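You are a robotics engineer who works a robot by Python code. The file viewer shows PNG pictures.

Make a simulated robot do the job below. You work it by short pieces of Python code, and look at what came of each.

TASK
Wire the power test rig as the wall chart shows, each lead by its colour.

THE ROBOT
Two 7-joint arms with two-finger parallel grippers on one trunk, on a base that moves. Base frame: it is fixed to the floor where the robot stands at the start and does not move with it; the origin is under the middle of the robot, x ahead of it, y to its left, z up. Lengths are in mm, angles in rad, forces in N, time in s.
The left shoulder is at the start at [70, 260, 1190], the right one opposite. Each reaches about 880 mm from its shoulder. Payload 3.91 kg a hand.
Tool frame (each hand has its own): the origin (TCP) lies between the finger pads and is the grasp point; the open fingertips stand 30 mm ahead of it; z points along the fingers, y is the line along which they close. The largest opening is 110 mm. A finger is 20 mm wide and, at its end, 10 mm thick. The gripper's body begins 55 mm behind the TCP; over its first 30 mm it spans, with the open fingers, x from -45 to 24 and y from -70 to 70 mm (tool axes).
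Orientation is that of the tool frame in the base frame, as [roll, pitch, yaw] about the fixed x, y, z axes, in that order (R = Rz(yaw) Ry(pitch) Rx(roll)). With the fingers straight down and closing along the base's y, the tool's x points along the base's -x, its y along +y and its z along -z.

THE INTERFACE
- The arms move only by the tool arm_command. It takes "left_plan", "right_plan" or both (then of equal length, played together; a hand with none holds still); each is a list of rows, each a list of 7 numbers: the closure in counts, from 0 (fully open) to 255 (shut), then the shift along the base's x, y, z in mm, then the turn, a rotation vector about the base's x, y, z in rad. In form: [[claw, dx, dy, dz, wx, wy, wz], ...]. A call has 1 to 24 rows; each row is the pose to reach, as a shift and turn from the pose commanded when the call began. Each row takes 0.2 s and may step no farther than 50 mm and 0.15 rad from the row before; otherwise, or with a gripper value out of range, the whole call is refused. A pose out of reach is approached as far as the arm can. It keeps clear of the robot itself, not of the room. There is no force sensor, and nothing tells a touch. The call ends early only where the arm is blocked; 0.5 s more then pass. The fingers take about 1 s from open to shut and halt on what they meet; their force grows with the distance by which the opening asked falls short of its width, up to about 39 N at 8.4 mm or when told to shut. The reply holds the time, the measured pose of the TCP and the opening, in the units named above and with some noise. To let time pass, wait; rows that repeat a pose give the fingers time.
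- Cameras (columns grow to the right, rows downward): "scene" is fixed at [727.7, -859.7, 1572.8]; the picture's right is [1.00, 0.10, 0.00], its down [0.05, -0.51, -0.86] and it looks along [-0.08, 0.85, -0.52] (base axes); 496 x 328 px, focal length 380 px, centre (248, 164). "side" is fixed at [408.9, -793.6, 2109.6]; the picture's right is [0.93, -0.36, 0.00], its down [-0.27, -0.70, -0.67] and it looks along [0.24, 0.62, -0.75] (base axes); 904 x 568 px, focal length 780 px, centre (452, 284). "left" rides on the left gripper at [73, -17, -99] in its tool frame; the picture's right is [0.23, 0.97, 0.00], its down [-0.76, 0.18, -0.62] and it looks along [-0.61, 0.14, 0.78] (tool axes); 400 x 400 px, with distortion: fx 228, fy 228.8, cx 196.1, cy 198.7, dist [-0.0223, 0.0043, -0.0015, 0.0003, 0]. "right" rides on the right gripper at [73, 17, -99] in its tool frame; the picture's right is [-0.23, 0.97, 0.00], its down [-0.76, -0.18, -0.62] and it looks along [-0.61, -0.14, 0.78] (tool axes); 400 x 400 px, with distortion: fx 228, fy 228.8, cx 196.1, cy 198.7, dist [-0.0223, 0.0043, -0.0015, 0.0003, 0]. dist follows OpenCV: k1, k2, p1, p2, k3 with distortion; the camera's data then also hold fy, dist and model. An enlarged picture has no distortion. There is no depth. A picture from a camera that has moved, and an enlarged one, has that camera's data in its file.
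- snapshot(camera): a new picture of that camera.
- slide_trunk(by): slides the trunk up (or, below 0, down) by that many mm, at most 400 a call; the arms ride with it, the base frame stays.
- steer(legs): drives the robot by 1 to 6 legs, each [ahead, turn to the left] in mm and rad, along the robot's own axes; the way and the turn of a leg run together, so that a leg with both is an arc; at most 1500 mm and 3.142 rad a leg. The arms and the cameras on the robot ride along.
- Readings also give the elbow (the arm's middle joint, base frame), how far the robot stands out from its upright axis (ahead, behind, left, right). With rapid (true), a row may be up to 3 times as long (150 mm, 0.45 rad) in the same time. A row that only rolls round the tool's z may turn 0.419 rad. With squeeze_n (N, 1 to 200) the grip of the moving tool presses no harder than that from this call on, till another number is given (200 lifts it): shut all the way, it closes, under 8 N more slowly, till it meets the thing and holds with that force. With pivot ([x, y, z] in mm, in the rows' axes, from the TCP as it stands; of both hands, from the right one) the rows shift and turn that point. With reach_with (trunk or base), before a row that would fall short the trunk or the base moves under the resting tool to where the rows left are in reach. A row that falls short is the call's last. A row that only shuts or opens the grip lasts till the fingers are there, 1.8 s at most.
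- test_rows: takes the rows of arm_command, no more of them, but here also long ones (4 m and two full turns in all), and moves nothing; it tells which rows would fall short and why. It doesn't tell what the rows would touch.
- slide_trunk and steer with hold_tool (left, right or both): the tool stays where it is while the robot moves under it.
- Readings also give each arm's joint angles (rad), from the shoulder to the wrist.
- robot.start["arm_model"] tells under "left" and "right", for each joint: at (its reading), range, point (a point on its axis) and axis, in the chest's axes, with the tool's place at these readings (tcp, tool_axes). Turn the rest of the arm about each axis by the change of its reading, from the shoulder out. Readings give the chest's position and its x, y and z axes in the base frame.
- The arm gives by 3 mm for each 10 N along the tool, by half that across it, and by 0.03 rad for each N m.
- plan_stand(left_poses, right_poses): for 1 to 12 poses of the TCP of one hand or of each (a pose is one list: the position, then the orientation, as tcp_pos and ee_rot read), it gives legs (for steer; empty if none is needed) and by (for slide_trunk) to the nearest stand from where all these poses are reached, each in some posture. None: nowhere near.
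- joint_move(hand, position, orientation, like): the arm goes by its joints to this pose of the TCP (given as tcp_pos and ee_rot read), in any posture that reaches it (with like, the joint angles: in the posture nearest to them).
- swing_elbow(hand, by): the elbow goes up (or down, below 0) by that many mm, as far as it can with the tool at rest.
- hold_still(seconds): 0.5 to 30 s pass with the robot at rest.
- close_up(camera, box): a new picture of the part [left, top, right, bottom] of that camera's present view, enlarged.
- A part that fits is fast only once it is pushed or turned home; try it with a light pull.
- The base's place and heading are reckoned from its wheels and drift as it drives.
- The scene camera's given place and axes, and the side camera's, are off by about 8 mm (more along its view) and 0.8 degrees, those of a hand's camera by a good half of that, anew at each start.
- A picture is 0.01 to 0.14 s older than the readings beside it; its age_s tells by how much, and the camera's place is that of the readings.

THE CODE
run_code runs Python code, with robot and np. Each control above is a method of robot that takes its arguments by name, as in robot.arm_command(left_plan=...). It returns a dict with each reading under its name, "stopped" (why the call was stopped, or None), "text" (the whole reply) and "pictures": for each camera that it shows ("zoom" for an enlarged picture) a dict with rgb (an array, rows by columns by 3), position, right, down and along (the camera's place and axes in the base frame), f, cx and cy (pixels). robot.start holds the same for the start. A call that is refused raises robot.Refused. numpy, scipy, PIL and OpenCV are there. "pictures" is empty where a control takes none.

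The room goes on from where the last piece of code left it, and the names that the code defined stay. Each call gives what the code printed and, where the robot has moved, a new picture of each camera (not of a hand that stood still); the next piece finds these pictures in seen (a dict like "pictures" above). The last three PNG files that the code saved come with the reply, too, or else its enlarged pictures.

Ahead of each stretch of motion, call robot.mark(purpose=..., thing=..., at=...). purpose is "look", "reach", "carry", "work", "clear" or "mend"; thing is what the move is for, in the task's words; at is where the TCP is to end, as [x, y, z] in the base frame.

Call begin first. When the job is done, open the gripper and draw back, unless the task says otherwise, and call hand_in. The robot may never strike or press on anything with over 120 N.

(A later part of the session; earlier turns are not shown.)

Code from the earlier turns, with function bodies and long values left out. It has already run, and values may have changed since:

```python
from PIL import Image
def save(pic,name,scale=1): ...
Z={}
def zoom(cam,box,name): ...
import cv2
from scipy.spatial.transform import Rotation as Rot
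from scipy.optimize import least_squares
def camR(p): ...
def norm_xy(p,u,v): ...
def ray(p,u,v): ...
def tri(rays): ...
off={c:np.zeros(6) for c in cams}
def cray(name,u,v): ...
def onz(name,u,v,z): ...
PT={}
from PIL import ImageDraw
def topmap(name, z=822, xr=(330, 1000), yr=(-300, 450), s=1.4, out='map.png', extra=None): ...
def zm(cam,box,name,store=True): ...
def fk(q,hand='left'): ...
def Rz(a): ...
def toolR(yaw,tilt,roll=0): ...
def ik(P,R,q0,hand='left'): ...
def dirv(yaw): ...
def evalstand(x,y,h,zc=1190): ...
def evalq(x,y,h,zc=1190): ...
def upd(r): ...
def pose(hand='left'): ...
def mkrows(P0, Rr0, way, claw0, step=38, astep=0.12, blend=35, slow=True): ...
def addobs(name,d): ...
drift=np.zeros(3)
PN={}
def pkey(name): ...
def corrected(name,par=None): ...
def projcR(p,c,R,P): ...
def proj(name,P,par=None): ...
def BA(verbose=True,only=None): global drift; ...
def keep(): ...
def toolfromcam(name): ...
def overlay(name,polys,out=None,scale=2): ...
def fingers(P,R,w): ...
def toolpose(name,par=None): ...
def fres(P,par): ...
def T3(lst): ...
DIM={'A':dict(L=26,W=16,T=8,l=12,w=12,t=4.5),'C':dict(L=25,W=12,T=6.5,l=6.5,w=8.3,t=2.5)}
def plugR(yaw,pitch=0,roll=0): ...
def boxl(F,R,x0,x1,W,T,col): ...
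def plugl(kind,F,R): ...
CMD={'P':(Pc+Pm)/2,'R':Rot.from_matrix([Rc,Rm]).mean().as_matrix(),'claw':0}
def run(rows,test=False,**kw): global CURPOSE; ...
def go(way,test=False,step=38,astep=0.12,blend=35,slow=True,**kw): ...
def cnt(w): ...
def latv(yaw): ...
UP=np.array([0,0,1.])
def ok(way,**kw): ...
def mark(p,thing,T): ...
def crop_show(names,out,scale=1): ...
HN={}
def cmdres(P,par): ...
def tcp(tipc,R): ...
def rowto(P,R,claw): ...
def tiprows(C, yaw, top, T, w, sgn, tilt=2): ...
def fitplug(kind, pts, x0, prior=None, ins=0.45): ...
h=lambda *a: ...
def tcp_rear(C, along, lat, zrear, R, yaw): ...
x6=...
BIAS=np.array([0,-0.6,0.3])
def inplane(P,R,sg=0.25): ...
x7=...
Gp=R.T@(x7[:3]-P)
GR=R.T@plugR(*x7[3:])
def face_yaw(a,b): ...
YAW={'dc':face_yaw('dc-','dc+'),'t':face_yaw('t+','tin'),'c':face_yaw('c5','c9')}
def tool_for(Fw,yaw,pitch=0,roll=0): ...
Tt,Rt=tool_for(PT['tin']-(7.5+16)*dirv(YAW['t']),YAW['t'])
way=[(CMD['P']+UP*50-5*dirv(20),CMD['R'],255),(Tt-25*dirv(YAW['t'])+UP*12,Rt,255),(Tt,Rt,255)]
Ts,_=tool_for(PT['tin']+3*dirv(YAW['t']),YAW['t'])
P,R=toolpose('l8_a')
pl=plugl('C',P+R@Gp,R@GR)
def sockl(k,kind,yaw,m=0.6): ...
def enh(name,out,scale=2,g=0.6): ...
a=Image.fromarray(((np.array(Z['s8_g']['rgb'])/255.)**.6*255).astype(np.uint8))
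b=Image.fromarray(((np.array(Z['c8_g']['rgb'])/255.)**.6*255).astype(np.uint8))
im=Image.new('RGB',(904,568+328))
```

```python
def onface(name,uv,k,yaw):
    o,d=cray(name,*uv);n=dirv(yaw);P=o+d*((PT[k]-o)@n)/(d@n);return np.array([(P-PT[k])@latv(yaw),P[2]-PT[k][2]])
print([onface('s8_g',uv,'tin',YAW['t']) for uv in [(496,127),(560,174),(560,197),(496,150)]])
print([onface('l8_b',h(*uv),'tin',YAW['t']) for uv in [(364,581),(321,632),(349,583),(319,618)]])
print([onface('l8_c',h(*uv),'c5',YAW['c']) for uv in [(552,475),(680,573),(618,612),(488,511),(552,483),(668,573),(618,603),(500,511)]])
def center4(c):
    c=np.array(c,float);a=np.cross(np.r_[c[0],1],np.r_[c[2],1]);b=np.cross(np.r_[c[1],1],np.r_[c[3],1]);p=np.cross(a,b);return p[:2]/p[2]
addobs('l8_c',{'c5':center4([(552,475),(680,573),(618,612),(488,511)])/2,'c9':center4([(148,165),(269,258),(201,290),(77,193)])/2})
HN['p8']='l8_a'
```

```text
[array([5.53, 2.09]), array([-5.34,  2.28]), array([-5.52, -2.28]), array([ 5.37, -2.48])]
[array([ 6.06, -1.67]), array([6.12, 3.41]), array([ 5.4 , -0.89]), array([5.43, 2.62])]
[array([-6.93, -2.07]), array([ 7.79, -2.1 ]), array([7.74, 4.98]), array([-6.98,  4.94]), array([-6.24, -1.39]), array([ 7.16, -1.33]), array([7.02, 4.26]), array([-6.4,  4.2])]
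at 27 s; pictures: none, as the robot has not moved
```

```python
RIM={'C':(10.9,4.8),'A':(14.7,6.95)}
SK={'tin':('C','t'),'tout':('A','t'),'c5':('A','c'),'c9':('A','c'),'pin':('C','p')}
YAW['p']=19.
SOBS=[('l8_b','tin',(1,-1),h(364,581),1),('l8_b','tin',(1,1),h(321,632),1),
      ('s8_g','tin',(1,1),(496,127),1.5),('s8_g','tin',(-1,1),(560,174),1.5),('s8_g','tin',(-1,-1),(560,197),1.5),('s8_g','tin',(1,-1),(496,150),1.5),
      ('l5_c','tout',(1,-1),h(175,365),1),('l5_c','tout',(-1,-1),h(45,353),1)]
def sres(P,par):
    r=[]
    for n,k,(a,b),uv,sg in SOBS:
        kind,dev=SK[k];X=P[k]+a*RIM[kind][0]/2*latv(YAW[dev])+b*RIM[kind][1]/2*UP
        r+=list((proj(n,X,par)-uv)/sg)
    return r
EXTRA=[fres,cmdres,sres]
addobs('c8_g',{'tin':(343,763.5-568),'tout':(228,619.5-568)})
s=BA(only=['tin','tout','c5','c9','t+']);print(np.array(sres(PT,None)))
YAW.update(t=face_yaw('t+','tin'),c=face_yaw('c5','c9'));print(YAW)
P,R=toolpose('l8_a');print('bias',P-CMD['P'])
def a2(u,v): # l8_a 2x coords
    return h(u,v)
x8=fitplug('C',[('l8_b',(-1,1,1),h(502,105),3),('l8_b',(0,1,1),h(404,392),2),('l8_b',(-1,1,-1),h(570,35),2),('l8_b',(0,1,-1),h(465,330),3),
 ('l8_a',(-1,-1,1),h(308,157),2),('l8_a',(-1,-1,-1),h(347,120),2),('l8_a',[-35.,0,0],h(417,80),3),
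 ('s8_g',[-35.,0,0],(198,439),2.5),('s8_g',(-1,1,1),(226,345),3),('s8_g',(-1,-1,-1),(288,427),3),('c8_g',[-35.,0,0],(60,826-568),1.5),('c8_g',(-1,-1,-1),(122,845-568),2),('c8_g',(-1,1,1),(98,788-568),2)],
 list(P+R@Gp)+[25,0,0],inplane(P,R))
def report(x,k,dev,l):
    R=plugR(*x[3:]);tip=x[:3]+l*R[:,0];d=tip-PT[k];y=YAW[dev]
    print('tip rel socket: along %.2f left %.2f up %.2f | dyaw %.2f pitch %.2f roll %.2f'%(d@dirv(y),d@latv(y),d[2],x[3]-y,x[4],x[5]))
report(x8,'tin','t',7.5)
pl=plugl('C',x8[:3],plugR(*x8[3:]))+sockl('tin','C',YAW['t'])
overlay('l8_b',pl,'o1');overlay('s8_g',pl,'o2',1);overlay('c8_g',pl,'o3')
```

```text
side [3.19 1.11 9.22] [-0.    0.2  -0.19] sd [3.52 3.9  3.12] [0.14 0.13 0.13]
scene [ 1.03 -3.39 -5.12] [0.23 0.51 0.09] sd [2.47 2.01 2.59] [0.09 0.1  0.11]
left [ 2.44 -3.11  1.5 ] [ 0.14 -0.24 -0.3 ] sd [0.3  0.29 0.41] [0.1  0.1  0.08]
right [-0.5   0.58  1.47] [-0.05 -0.06  0.03] sd [2.41 2.13 3.93] [0.22 0.22 0.24]
drift [-8.71  2.35] 0.6992749138170818 cost 41.35183434424632 190
('left', 'p4') [0.58 0.49 0.19] [ 0.06 -0.05  0.02]
('left', 'p5') [ 0.2  -0.11  0.66] [-0.44 -0.3   0.04]
('left', 'p6') [ 0.41 -0.5   1.16] [ 0.29 -0.07 -0.08]
('left', 'p7') [ 0.57 -0.84 -0.38] [-0.21 -0.   -0.09]
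('left', 'p8') [ 0.32 -0.11 -0.58] [ 0.27  0.22 -0.1 ]
('right', 'p0') [ 0.08 -0.09  0.  ] [-0.04 -0.04 -0.05]
t+ [733.77 221.62 858.46] [0.46 0.42 0.51] [[0.3, 0.2], [0.5, 0.5], [0.1, 0.0], [0.1, 0.2], [0.9, -0.2], [0.0, -0.2]]
tout [779.2  127.92 858.41] [0.53 0.47 0.52] [[0.0, 0.6], [0.5, -0.0], [0.1, -0.8]]
tin [801.05  83.05 858.43] [0.58 0.49 0.53] [[0.1, -0.1], [0.0, 0.1], [-0.4, 0.6]]
c5 [826.66  10.34 858.31] [0.67 0.53 0.58] [[0.3, -0.1], [-0.2, -1.1], [0.4, -0.1], [-0.1, -0.2]]
c9 [842.68 -34.7  858.35] [0.74 0.59 0.59] [[-0.4, 0.1], [-0.0, 0.3], [-0.7, 0.5], [0.3, 0.0]]
[-0.44  0.86  0.33 -0.79  0.34 -0.81  0.45 -0.02 -0.34  0.23 -0.35 -0.53  0.19 -0.27 -0.36 -0.05]
{'dc': np.float64(18.862621895645532), 't': np.float64(25.90041269516182), 'c': np.float64(19.579909627773944), 'p': 19.0}
bias [-0.21 -0.53 -0.14]
C [778.92  72.33 858.21  25.45  -1.24  -0.16] sd [0.18 0.16 0.27 0.45 0.57 1.41] res [ 0.6 -1.  -0.1  0.3 -0.4 -0.3 -0.7 -0.1  1.  -0.1  0.5  0.7 -1.4  0.5  0.3 -1.5 -0.1  0.6  0.5  0.3 -0.5  0.4 -0.7  0.6  0.3 -0.8  0.3 -0.1]
tip rel socket: along -17.09 left -0.03 up -0.38 | dyaw -0.45 pitch -1.24 roll -0.16
at 27 s; pictures: o1.png, o2.png, o3.png
```

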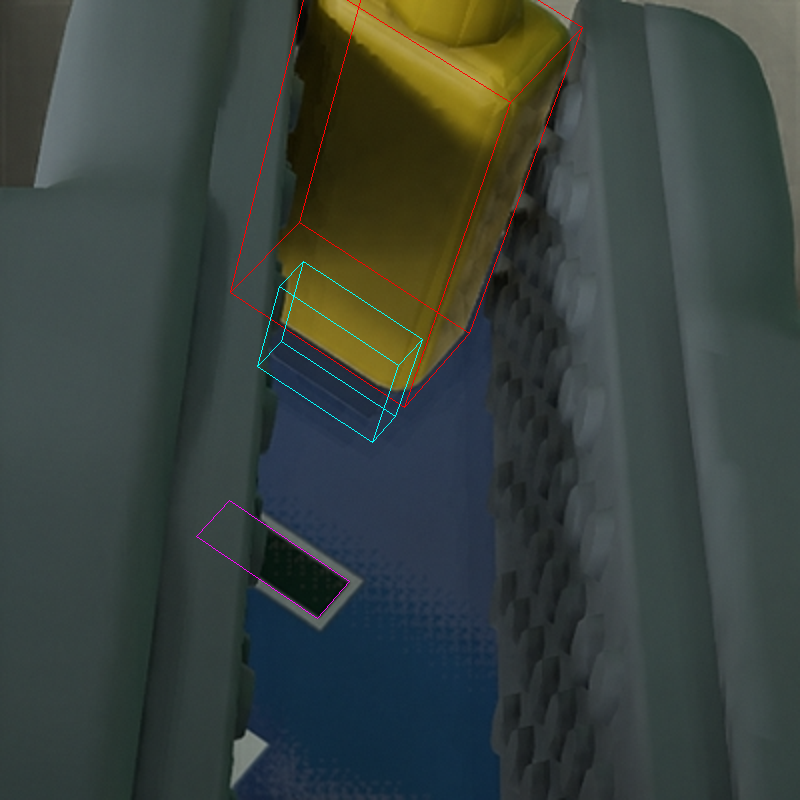

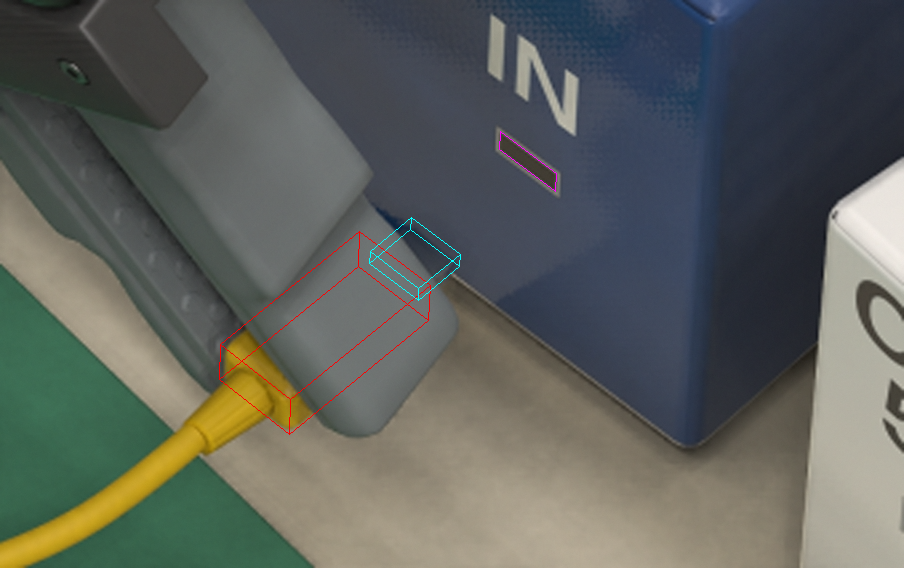

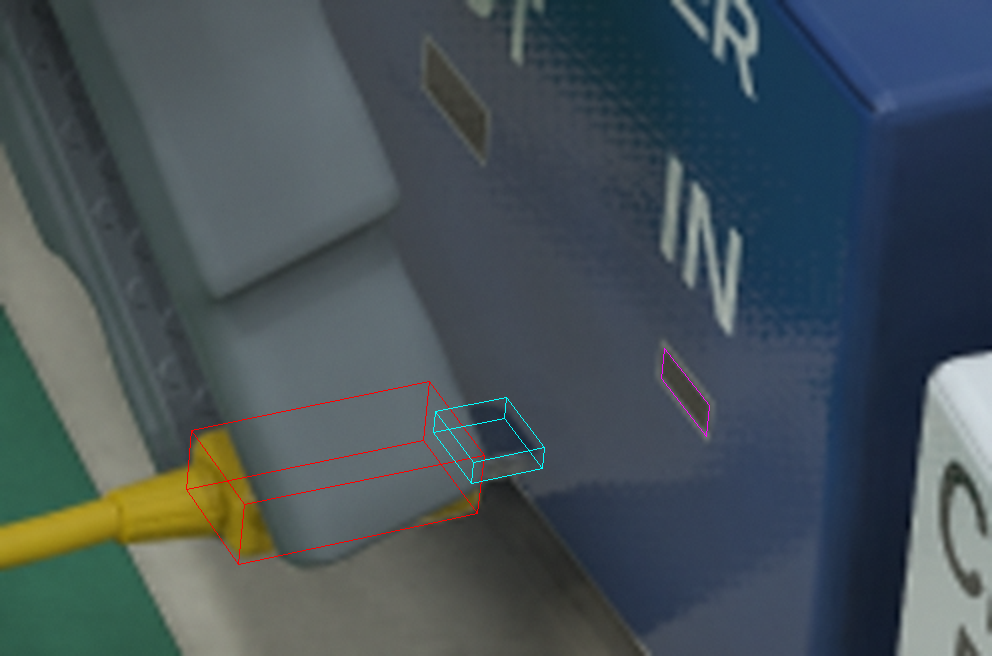

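```python
def adj(dev,along,left,up,dyaw=0,dpitch=0,droll=0,tip=None):
    y=YAW[dev];d=along*dirv(y)+left*latv(y)+up*UP
    dR=Rot.from_rotvec(np.radians(dyaw)*UP-np.radians(dpitch)*latv(y)+np.radians(droll)*dirv(y)).as_matrix()
    if tip is None: tip=CMD['P']
    return tip+dR@(CMD['P']-tip)+d,dR@CMD['R']
tip=x8[:3]+7.5*dirv(25.5)
T1,R1=adj('t',15.3,0,0.35,0.4,0.8,0,tip)
T0=CMD['P']+(T1-CMD['P'])*0.65
mark('carry','yellow lead small plug',T1)
r=run([rowto(T0,R1,255),rowto(T1,R1,255)])
zm('left',[160,160,227,227],'l9_b',False);zm('side',[455,335,490,365],'s9_g',False);zm('scene',[280,198,310,218],'c9_g',False)
def trio(a,b,c,pl=None,g=0.65):
    ims=[]
    for n,sc in((a,2),(b,1),(c,2)):
        im=Image.fromarray(((np.array(Z[n]['rgb'])/255.)**g*255).astype(np.uint8));im=im.resize((im.width*sc,im.height*sc),Image.BICUBIC);d=ImageDraw.Draw(im)
        for p_,col in (pl or []): d.line([tuple(x) for x in proj(n,np.array(p_,float))*sc],fill=col,width=1)
        ims.append(im)
    for i,im in enumerate(ims): im.save('o%d.png'%(i+1))
trio('l9_b','s9_g','c9_g')
```

```text
p9 rows 2 stopped None t 28.1 cmd [768.97  81.86 881.3 ] err [ 0.53 -1.36 -0.9 ] [-4.5   1.84 -2.69] w 13.6 q [1.199, 0.646, -1.915, 1.552, -0.405, -0.251, 2.587] chest [258.1, -226.9, 1361.1]
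at 28 s; pictures: scene, left, side, o1.png, o2.png, o3.png
```

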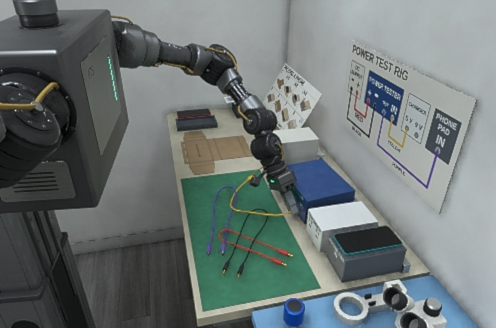

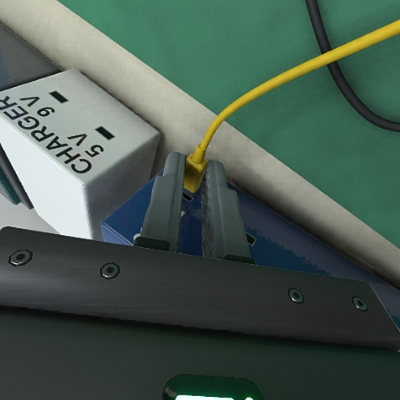

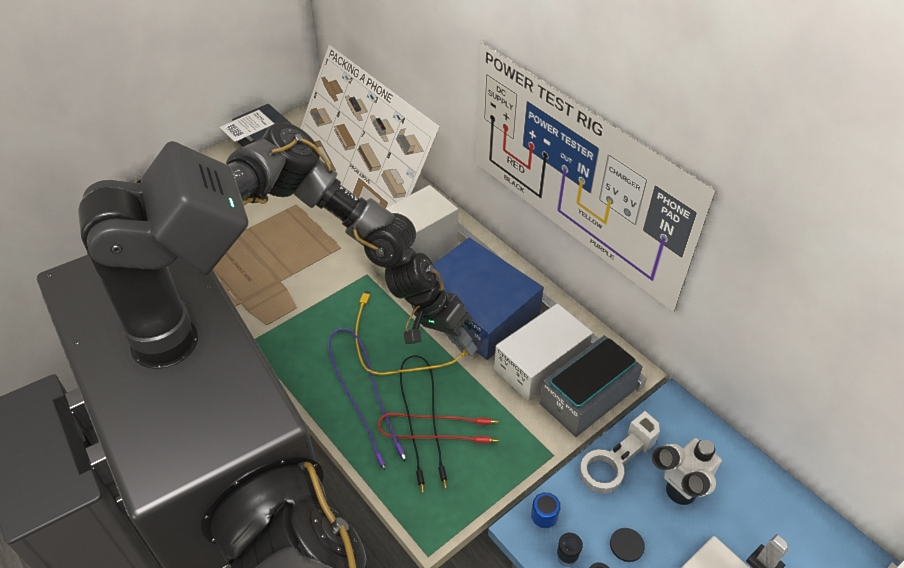

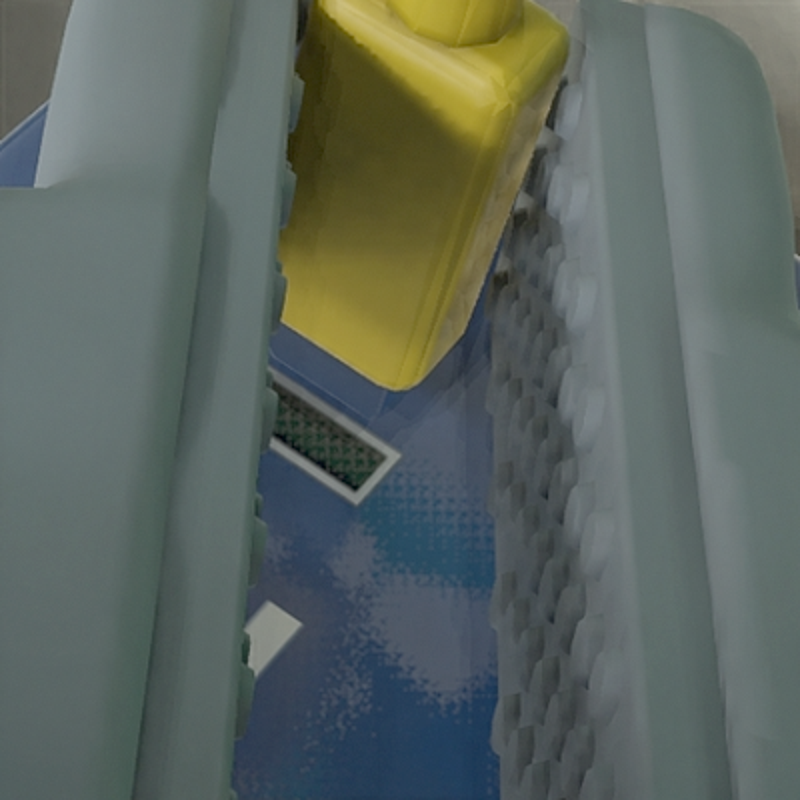

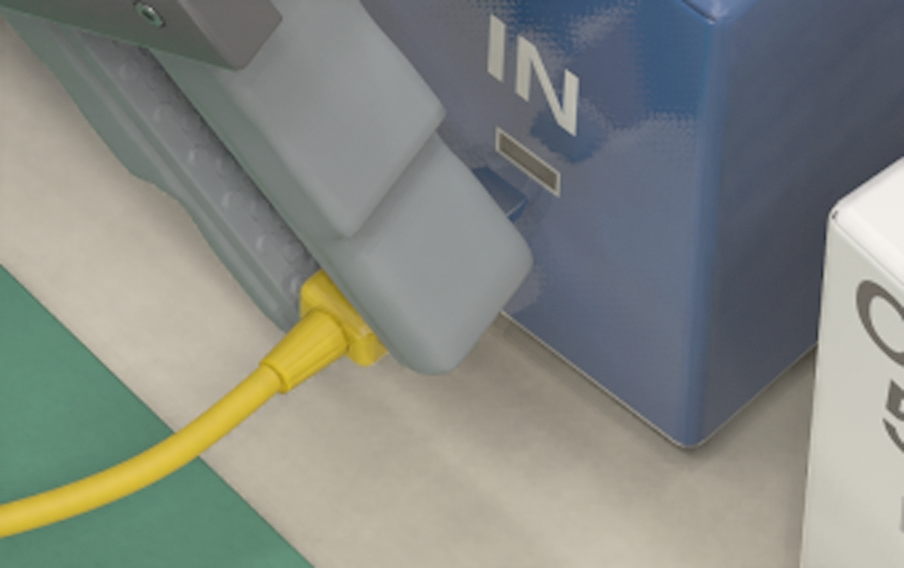

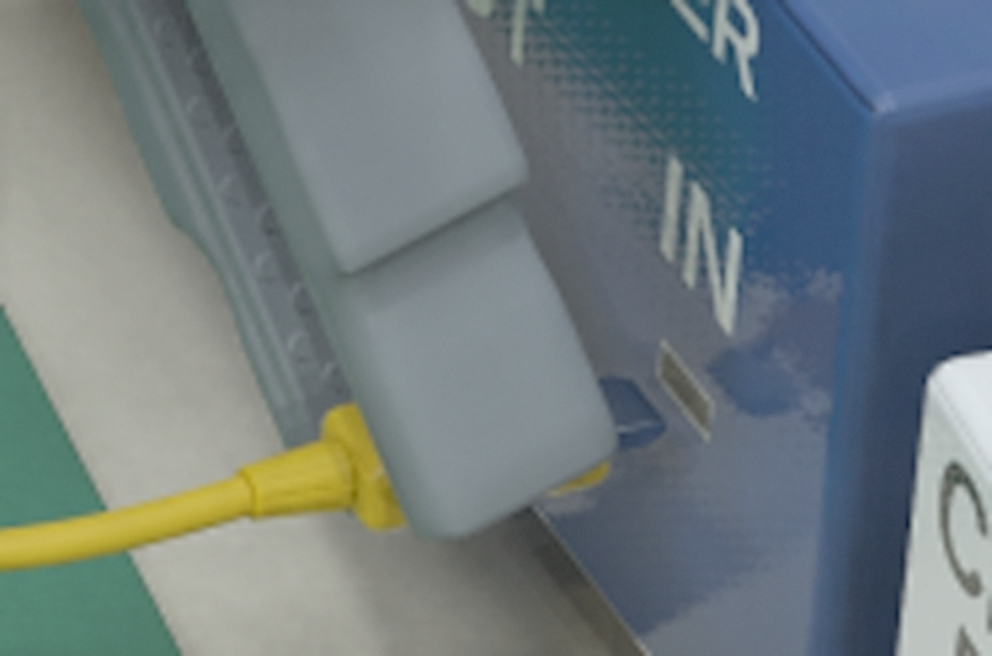

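```python
def gray(n): return np.array(Z[n]['rgb']).astype(np.float32)
def match(n0,uv0,n1,guess,r=30,sr=25):
    a=cv2.getRectSubPix(gray(n0),(2*r+1,2*r+1),(float(uv0[0]),float(uv0[1])))
    b=cv2.getRectSubPix(gray(n1),(2*(r+sr)+1,2*(r+sr)+1),(float(guess[0]),float(guess[1])))
    m=cv2.matchTemplate(b,a,cv2.TM_CCOEFF_NORMED);j,i=np.unravel_index(m.argmax(),m.shape)
    def sub(a,b,c): return 0.5*(a-c)/(a-2*b+c)
    dx=sub(*m[j,i-1:i+2]) if 0<i<m.shape[1]-1 else 0;dy=sub(*m[j-1:j+2,i]) if 0<j<m.shape[0]-1 else 0
    return np.array(guess)+[i-sr+dx,j-sr+dy],float(m.max())
def localfit(hn,wobs,tobs,verbose=True):
    # wobs: (name,worldpoint,uv,sigma) in hand pictures; tobs: (fixed name,toolpoint,uv,sigma)
    k=pkey(hn)
    def res(x):
        par=(off,drift,{**PN,k:x});T,R=toolpose(hn,par);r=list(x/[1.2,1.2,1.2,.001,.001,.001])
        for n,X,uv,sg in wobs: r+=list((proj(n,X,par)-uv)/sg)
        for n,X,uv,sg in tobs: r+=list((proj(n,T+R@X,par)-uv)/sg)
        return np.array(r)
    s=least_squares(res,np.zeros(6),x_scale=[1,1,1,.001,.001,.001]);PN[k]=s.x
    T,R=toolpose(hn)
    if verbose: print('local',s.x[:3],'sd',np.sqrt(np.diag(np.linalg.inv(s.jac.T@s.jac)))[:3],'res',s.fun[6:].round(1),'bias',T-CMD['P'])
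    return T,R
def corner(k,a,b):
    kind,dev=SK[k];return PT[k]+a*RIM[kind][0]/2*latv(YAW[dev])+b*RIM[kind][1]/2*UP
def setG(hn,x):
    global Gp,GR
    P,R=toolpose(hn);Gp=R.T@(x[:3]-P);GR=R.T@plugR(*x[3:])
def plugx(T,R):
    e=Rot.from_matrix(R@GR).as_euler('ZYX',degrees=True);return np.r_[T+R@Gp,e[0],-e[1],e[2]]
def track(h0,pairs,h1,pt):
    T0,R0_=toolpose(h0);T1,R1_=toolpose(h1);o=[]
    for n0,n1,r,sg in pairs:
        uv,q=match(n0,proj(n0,T0+R0_@pt),n1,proj(n1,T1+R1_@pt),r);o.append((n1,pt,uv,sg));print(n1,'match %.3f'%q,end='; ')
    return o
setG('l8_a',x8)
pt=Gp+GR@[-28,0,0]
tob=track('l8_a',[('s8_g','s9_g',32,0.7),('c8_g','c9_g',18,0.5)],'l9_b',pt)
T,R=localfit('l9_b',[('l9_b',corner('tin',1,-1),h(402,455),1),('l9_b',corner('tin',1,1),h(358,506),1)],tob)
x9=plugx(T,R);report(x9,'tin','t',7.5)
```

```text
s9_g match 0.990; c9_g match 0.978; local [-0.65 -0.65 -0.18] sd [0.12 0.17 0.15] res [-0.1  1.  -0.1 -0.1 -0.2 -0.1  0.5 -0.6] bias [-1.79 -0.92 -0.69]
tip rel socket: along -3.49 left 0.24 up -0.67 | dyaw -0.00 pitch -0.74 roll -0.39
at 28 s; pictures: none, as the robot has not moved
```

```python
rows=[rowto(*adj('t',1.5,-0.2,0.8),255),rowto(*adj('t',4.5,-0.2,0.8),255),rowto(*adj('t',7.5,-0.2,0.8),255)]
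mark('work','yellow lead small plug into tester IN',CMD['P']+rows[-1][1:4])
r=run(rows)
zm('left',[160,160,227,227],'l10_b',False);zm('side',[455,335,490,365],'s10_g',False);zm('scene',[280,198,310,218],'c10_g',False)
tob=track('l8_a',[('s8_g','s10_g',32,0.7),('c8_g','c10_g',18,0.5)],'l10_b',pt)
T,R=localfit('l10_b',[],tob);report(plugx(T,R),'tin','t',7.5)
trio('l10_b','s10_g','c10_g')
```

```text
p10 rows 3 stopped None t 28.9 cmd [775.8   84.96 882.1 ] err [-4.3  -3.26 -0.6 ] [-3.68  5.95 -5.03] w 13.6 q [1.203, 0.639, -1.909, 1.531, -0.415, -0.23, 2.585] chest [256.5, -227.0, 1360.7]
s10_g match 0.969; c10_g match 0.949; local [ 0.12 -0.23 -1.62] sd [0.13 0.27 0.27] res [-0.3  0.6  0.6 -0.6] bias [-4.1  -1.65 -0.59]
tip rel socket: along 1.52 left 0.35 up 0.14 | dyaw -0.18 pitch -0.87 roll -0.28
at 29 s; pictures: scene, left, side, o1.png, o2.png, o3.png
```

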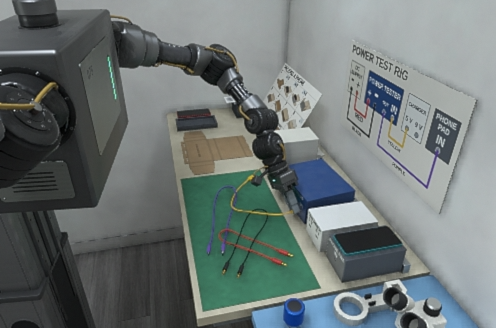

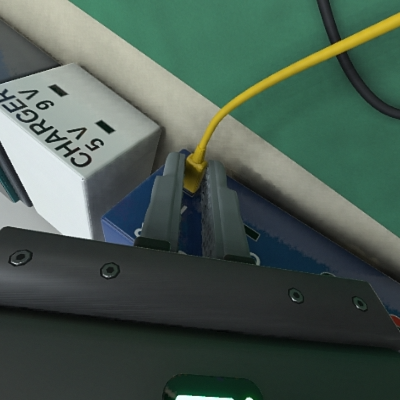

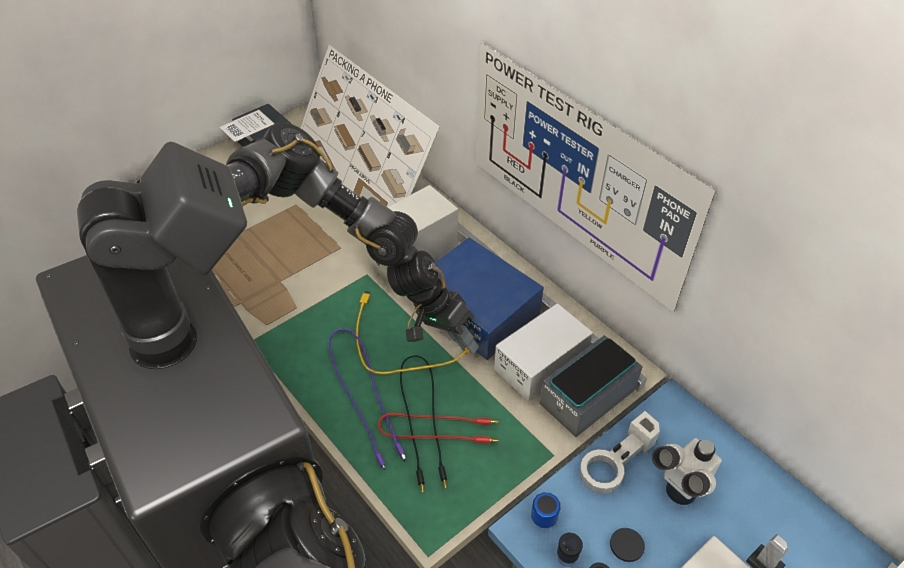

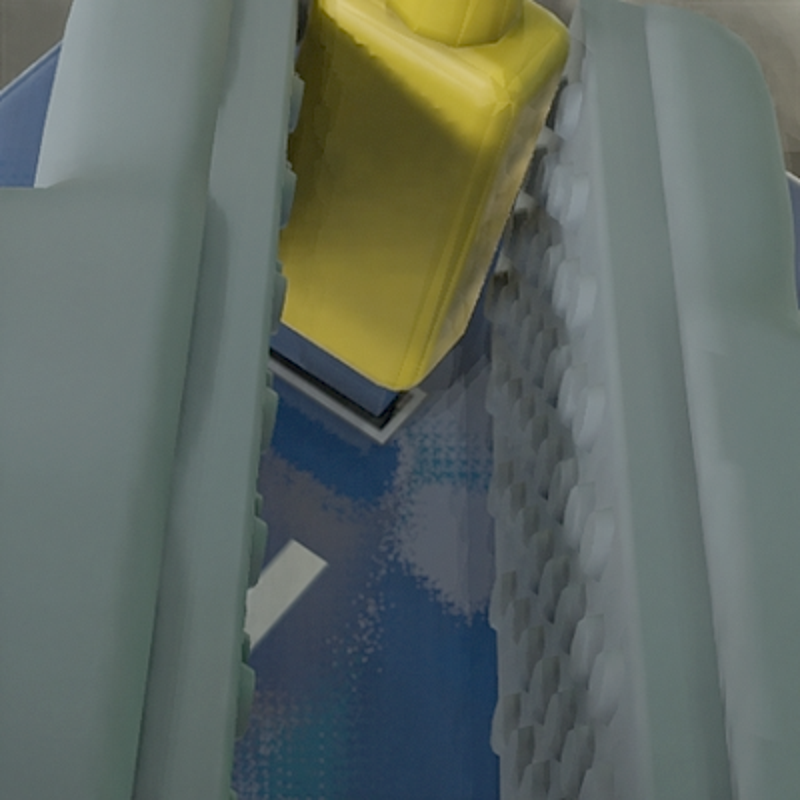

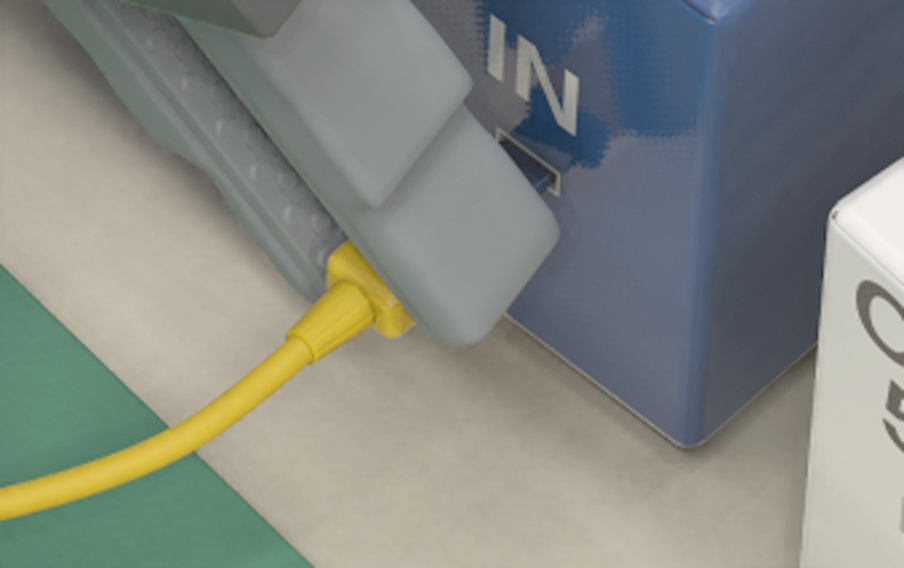

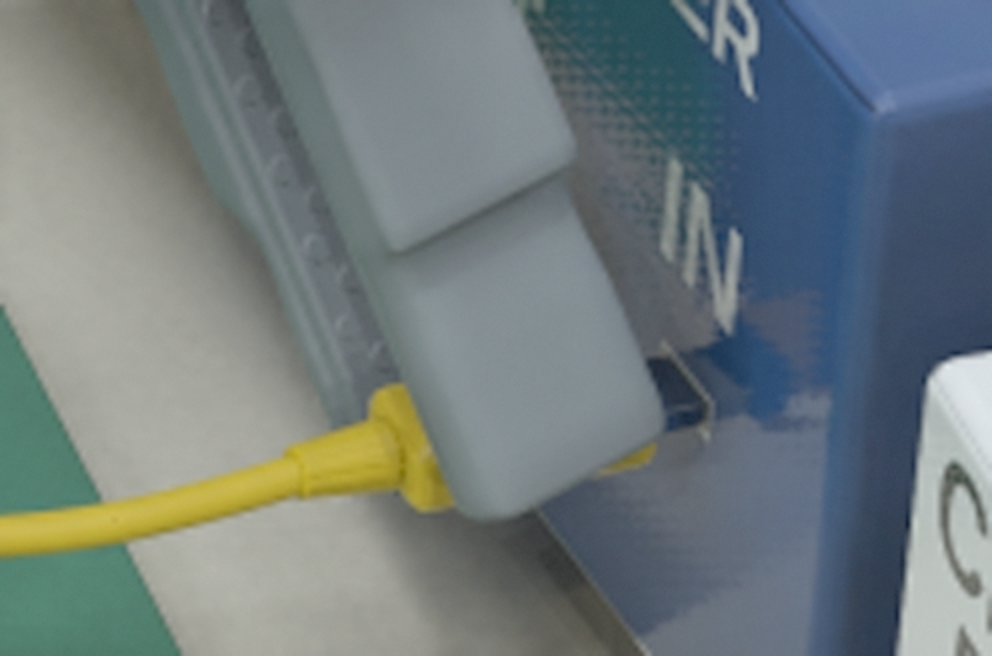

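```python
def look(tag,boxes=None):
    global BOX
    if boxes: BOX=boxes
    zm('left',BOX[0],'l%s_b'%tag,False);zm('side',BOX[1],'s%s_g'%tag,False);zm('scene',BOX[2],'c%s_g'%tag,False)
    return 'l%s_b'%tag,'s%s_g'%tag,'c%s_g'%tag
BOX=[[160,160,227,227],[455,335,490,365],[280,198,310,218]]
rows=[rowto(*adj('t',2,-0.1,0),255),rowto(*adj('t',4,-0.1,0),255)]
r=run(rows)
n=look(11)
tob=track('l10_b',[('s10_g',n[1],32,0.7),('c10_g',n[2],18,0.5)],n[0],pt)
T,R=localfit(n[0],[],tob);report(plugx(T,R),'tin','t',7.5)
trio(*n)
```

```text
p11 rows 2 stopped None t 29.5 cmd [779.45  86.62 882.1 ] err [-4.95 -3.12  0.6 ] [-6.95  7.41 -6.47] w 13.6 q [1.203, 0.637, -1.908, 1.518, -0.419, -0.216, 2.581] chest [257.0, -227.1, 1360.5]
s11_g match 0.996; c11_g match 0.989; local [-0.09 -0.02  0.09] sd [0.13 0.27 0.27] res [-0.2  0.2  0.3 -0.2] bias [-6.19 -2.56 -0.52]
tip rel socket: along 3.08 left 0.23 up 0.08 | dyaw -0.43 pitch -1.13 roll -0.27
at 29 s; pictures: scene, side, o1.png, o2.png, o3.png
```

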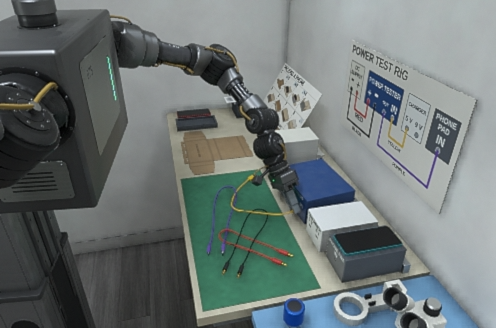

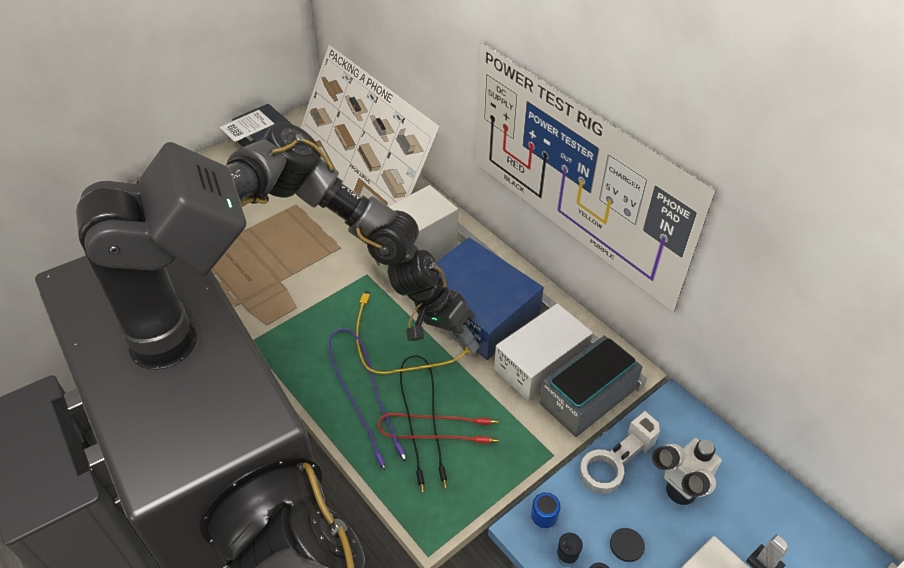

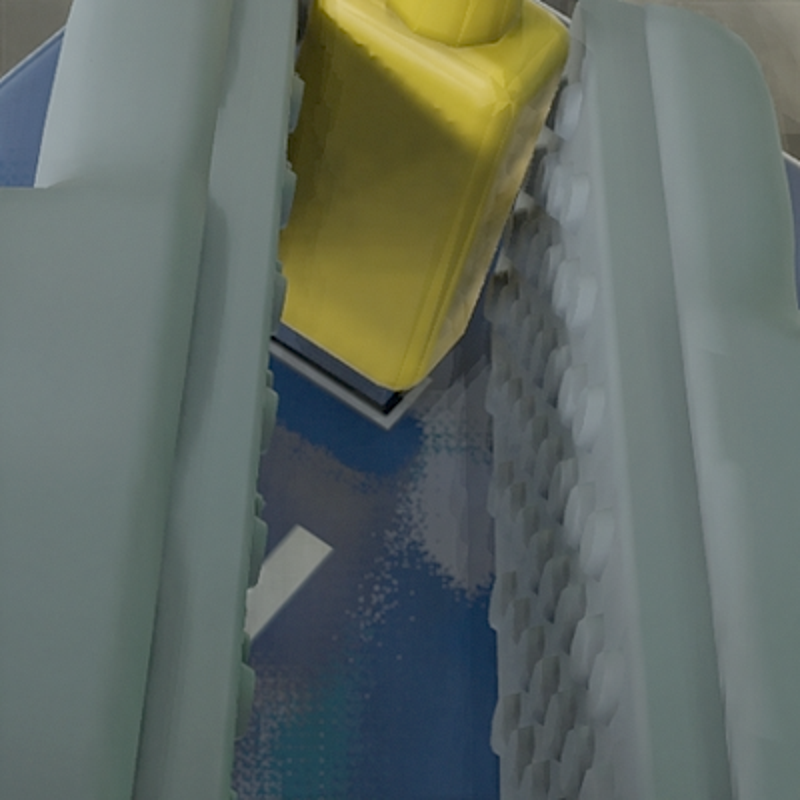

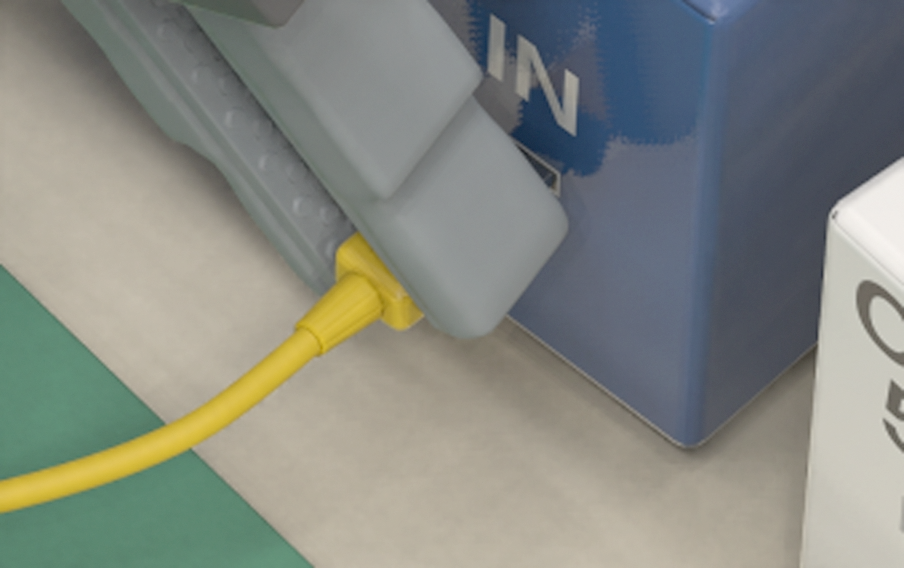

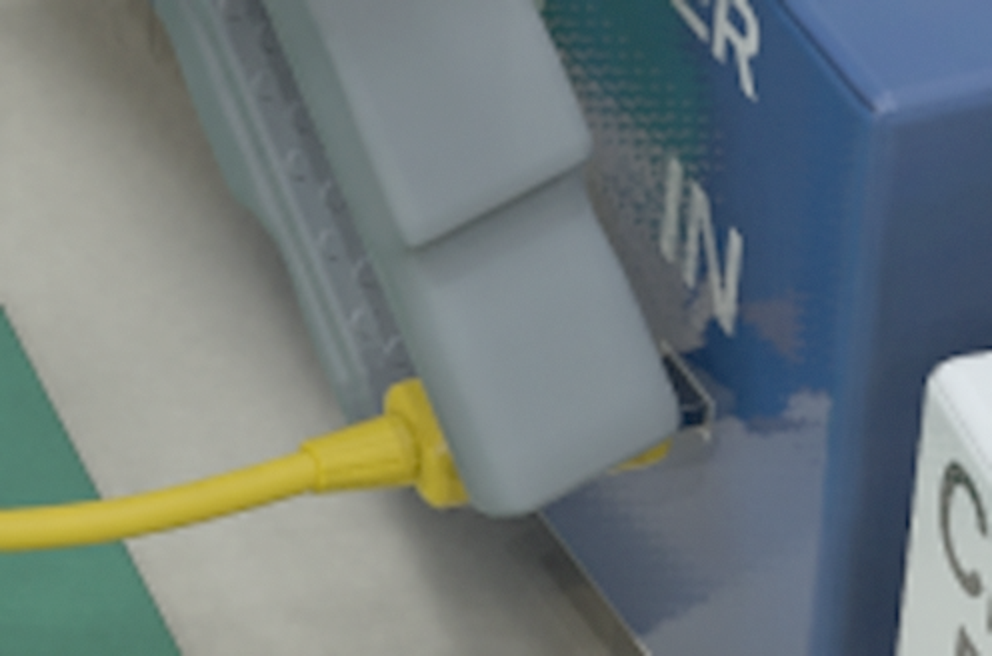

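```python
rows=[rowto(*adj('t',2.5,-0.1,0),255),rowto(*adj('t',5,-0.1,0),255)]
r=run(rows)
n=look(12)
tob=track('l11_b',[('s11_g',n[1],32,0.7),('c11_g',n[2],18,0.5)],n[0],pt)
T,R=localfit(n[0],[],tob);report(plugx(T,R),'tin','t',7.5)
trio(*n)
```

```text
p12 rows 2 stopped None t 30.1 cmd [783.99  88.71 882.1 ] err [-5.79 -4.51  0.3 ] [-7.49  8.25 -8.47] w 13.6 q [1.204, 0.632, -1.906, 1.501, -0.424, -0.202, 2.58] chest [257.0, -227.2, 1360.5]
s12_g match 0.993; c12_g match 0.986; local [-1.55 -1.24 -0.36] sd [0.13 0.27 0.27] res [-0.1 -0.1  0.1  0.1] bias [-7.04 -2.93 -0.51]
tip rel socket: along 7.08 left 0.12 up 0.02 | dyaw -0.48 pitch -1.30 roll -0.33
at 30 s; pictures: scene, left, side, o1.png, o2.png, o3.png
```

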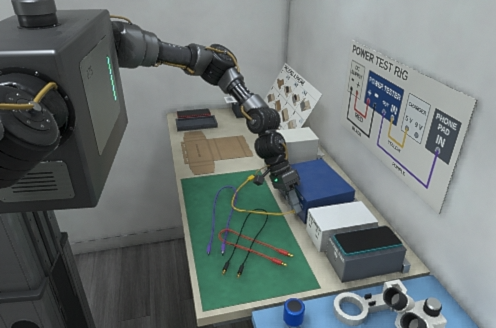

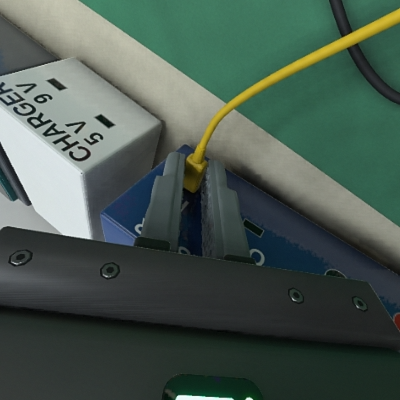

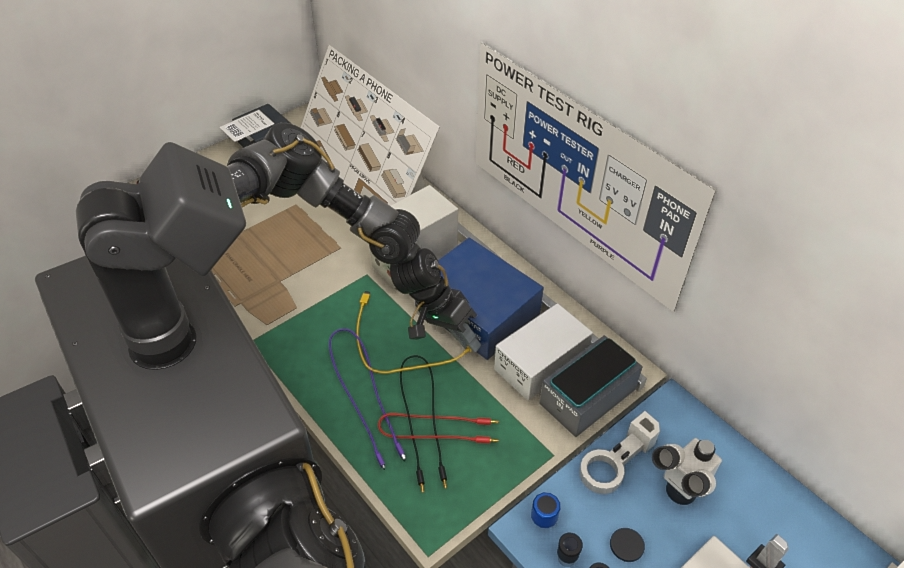

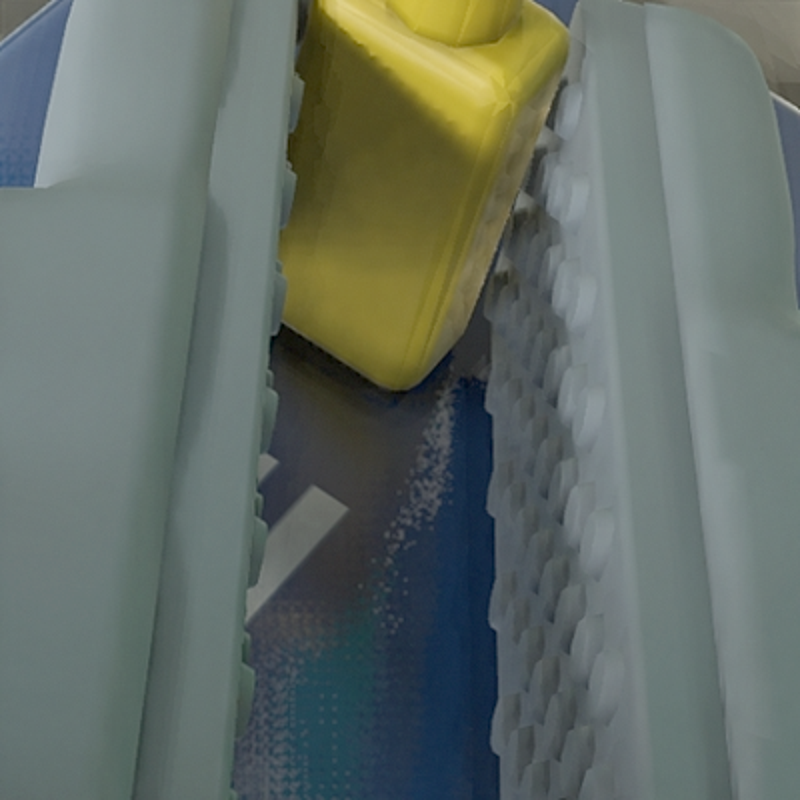

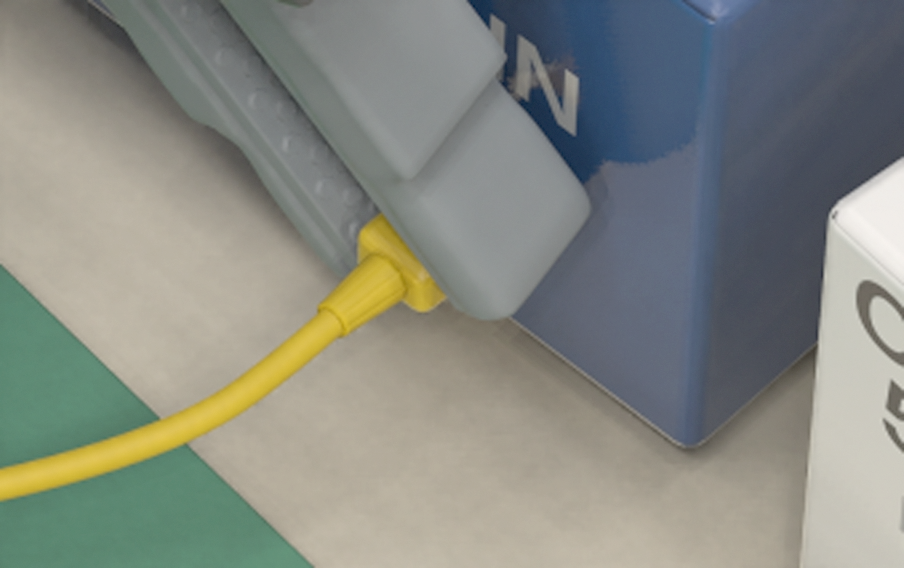

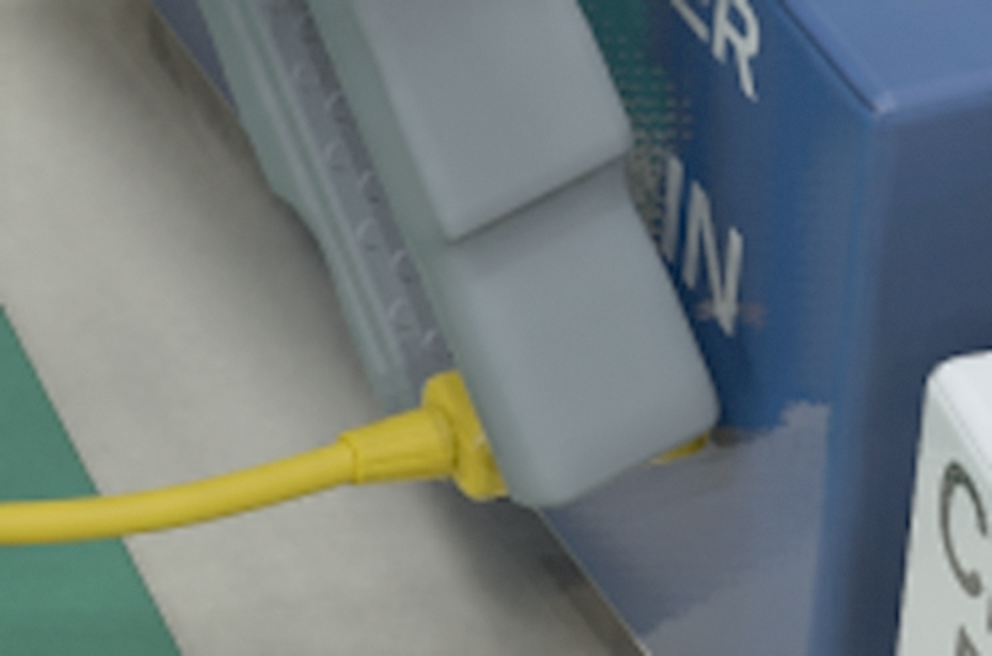

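```python
rows=[rowto(*adj('t',a,0,0),255) for a in (2.2,2.3,-4,-9.5)]
r=run(rows)
n=look(13)
tob=track('l12_b',[('s12_g',n[1],32,0.7),('c12_g',n[2],18,0.5)],n[0],pt)
T,R=localfit(n[0],[],tob);report(plugx(T,R),'tin','t',7.5)
trio(*n)
```

```text
p13 rows 4 stopped None t 31.2 cmd [775.44  84.56 882.1 ] err [ 3.56  0.04 -0.  ] [-2.02 -3.72  1.07] w 13.6 q [1.196, 0.639, -1.897, 1.522, -0.414, -0.237, 2.574] chest [259.4, -226.9, 1359.8]
s13_g match 0.997; c13_g match 0.991; local [0.15 0.49 0.43] sd [0.13 0.27 0.27] res [-0.2  0.3  0.3 -0.2] bias [ 3.02  0.95 -0.79]
tip rel socket: along 8.83 left -0.57 up 0.23 | dyaw 0.03 pitch -0.34 roll -0.42
at 31 s; pictures: scene, side, o1.png, o2.png, o3.png
```

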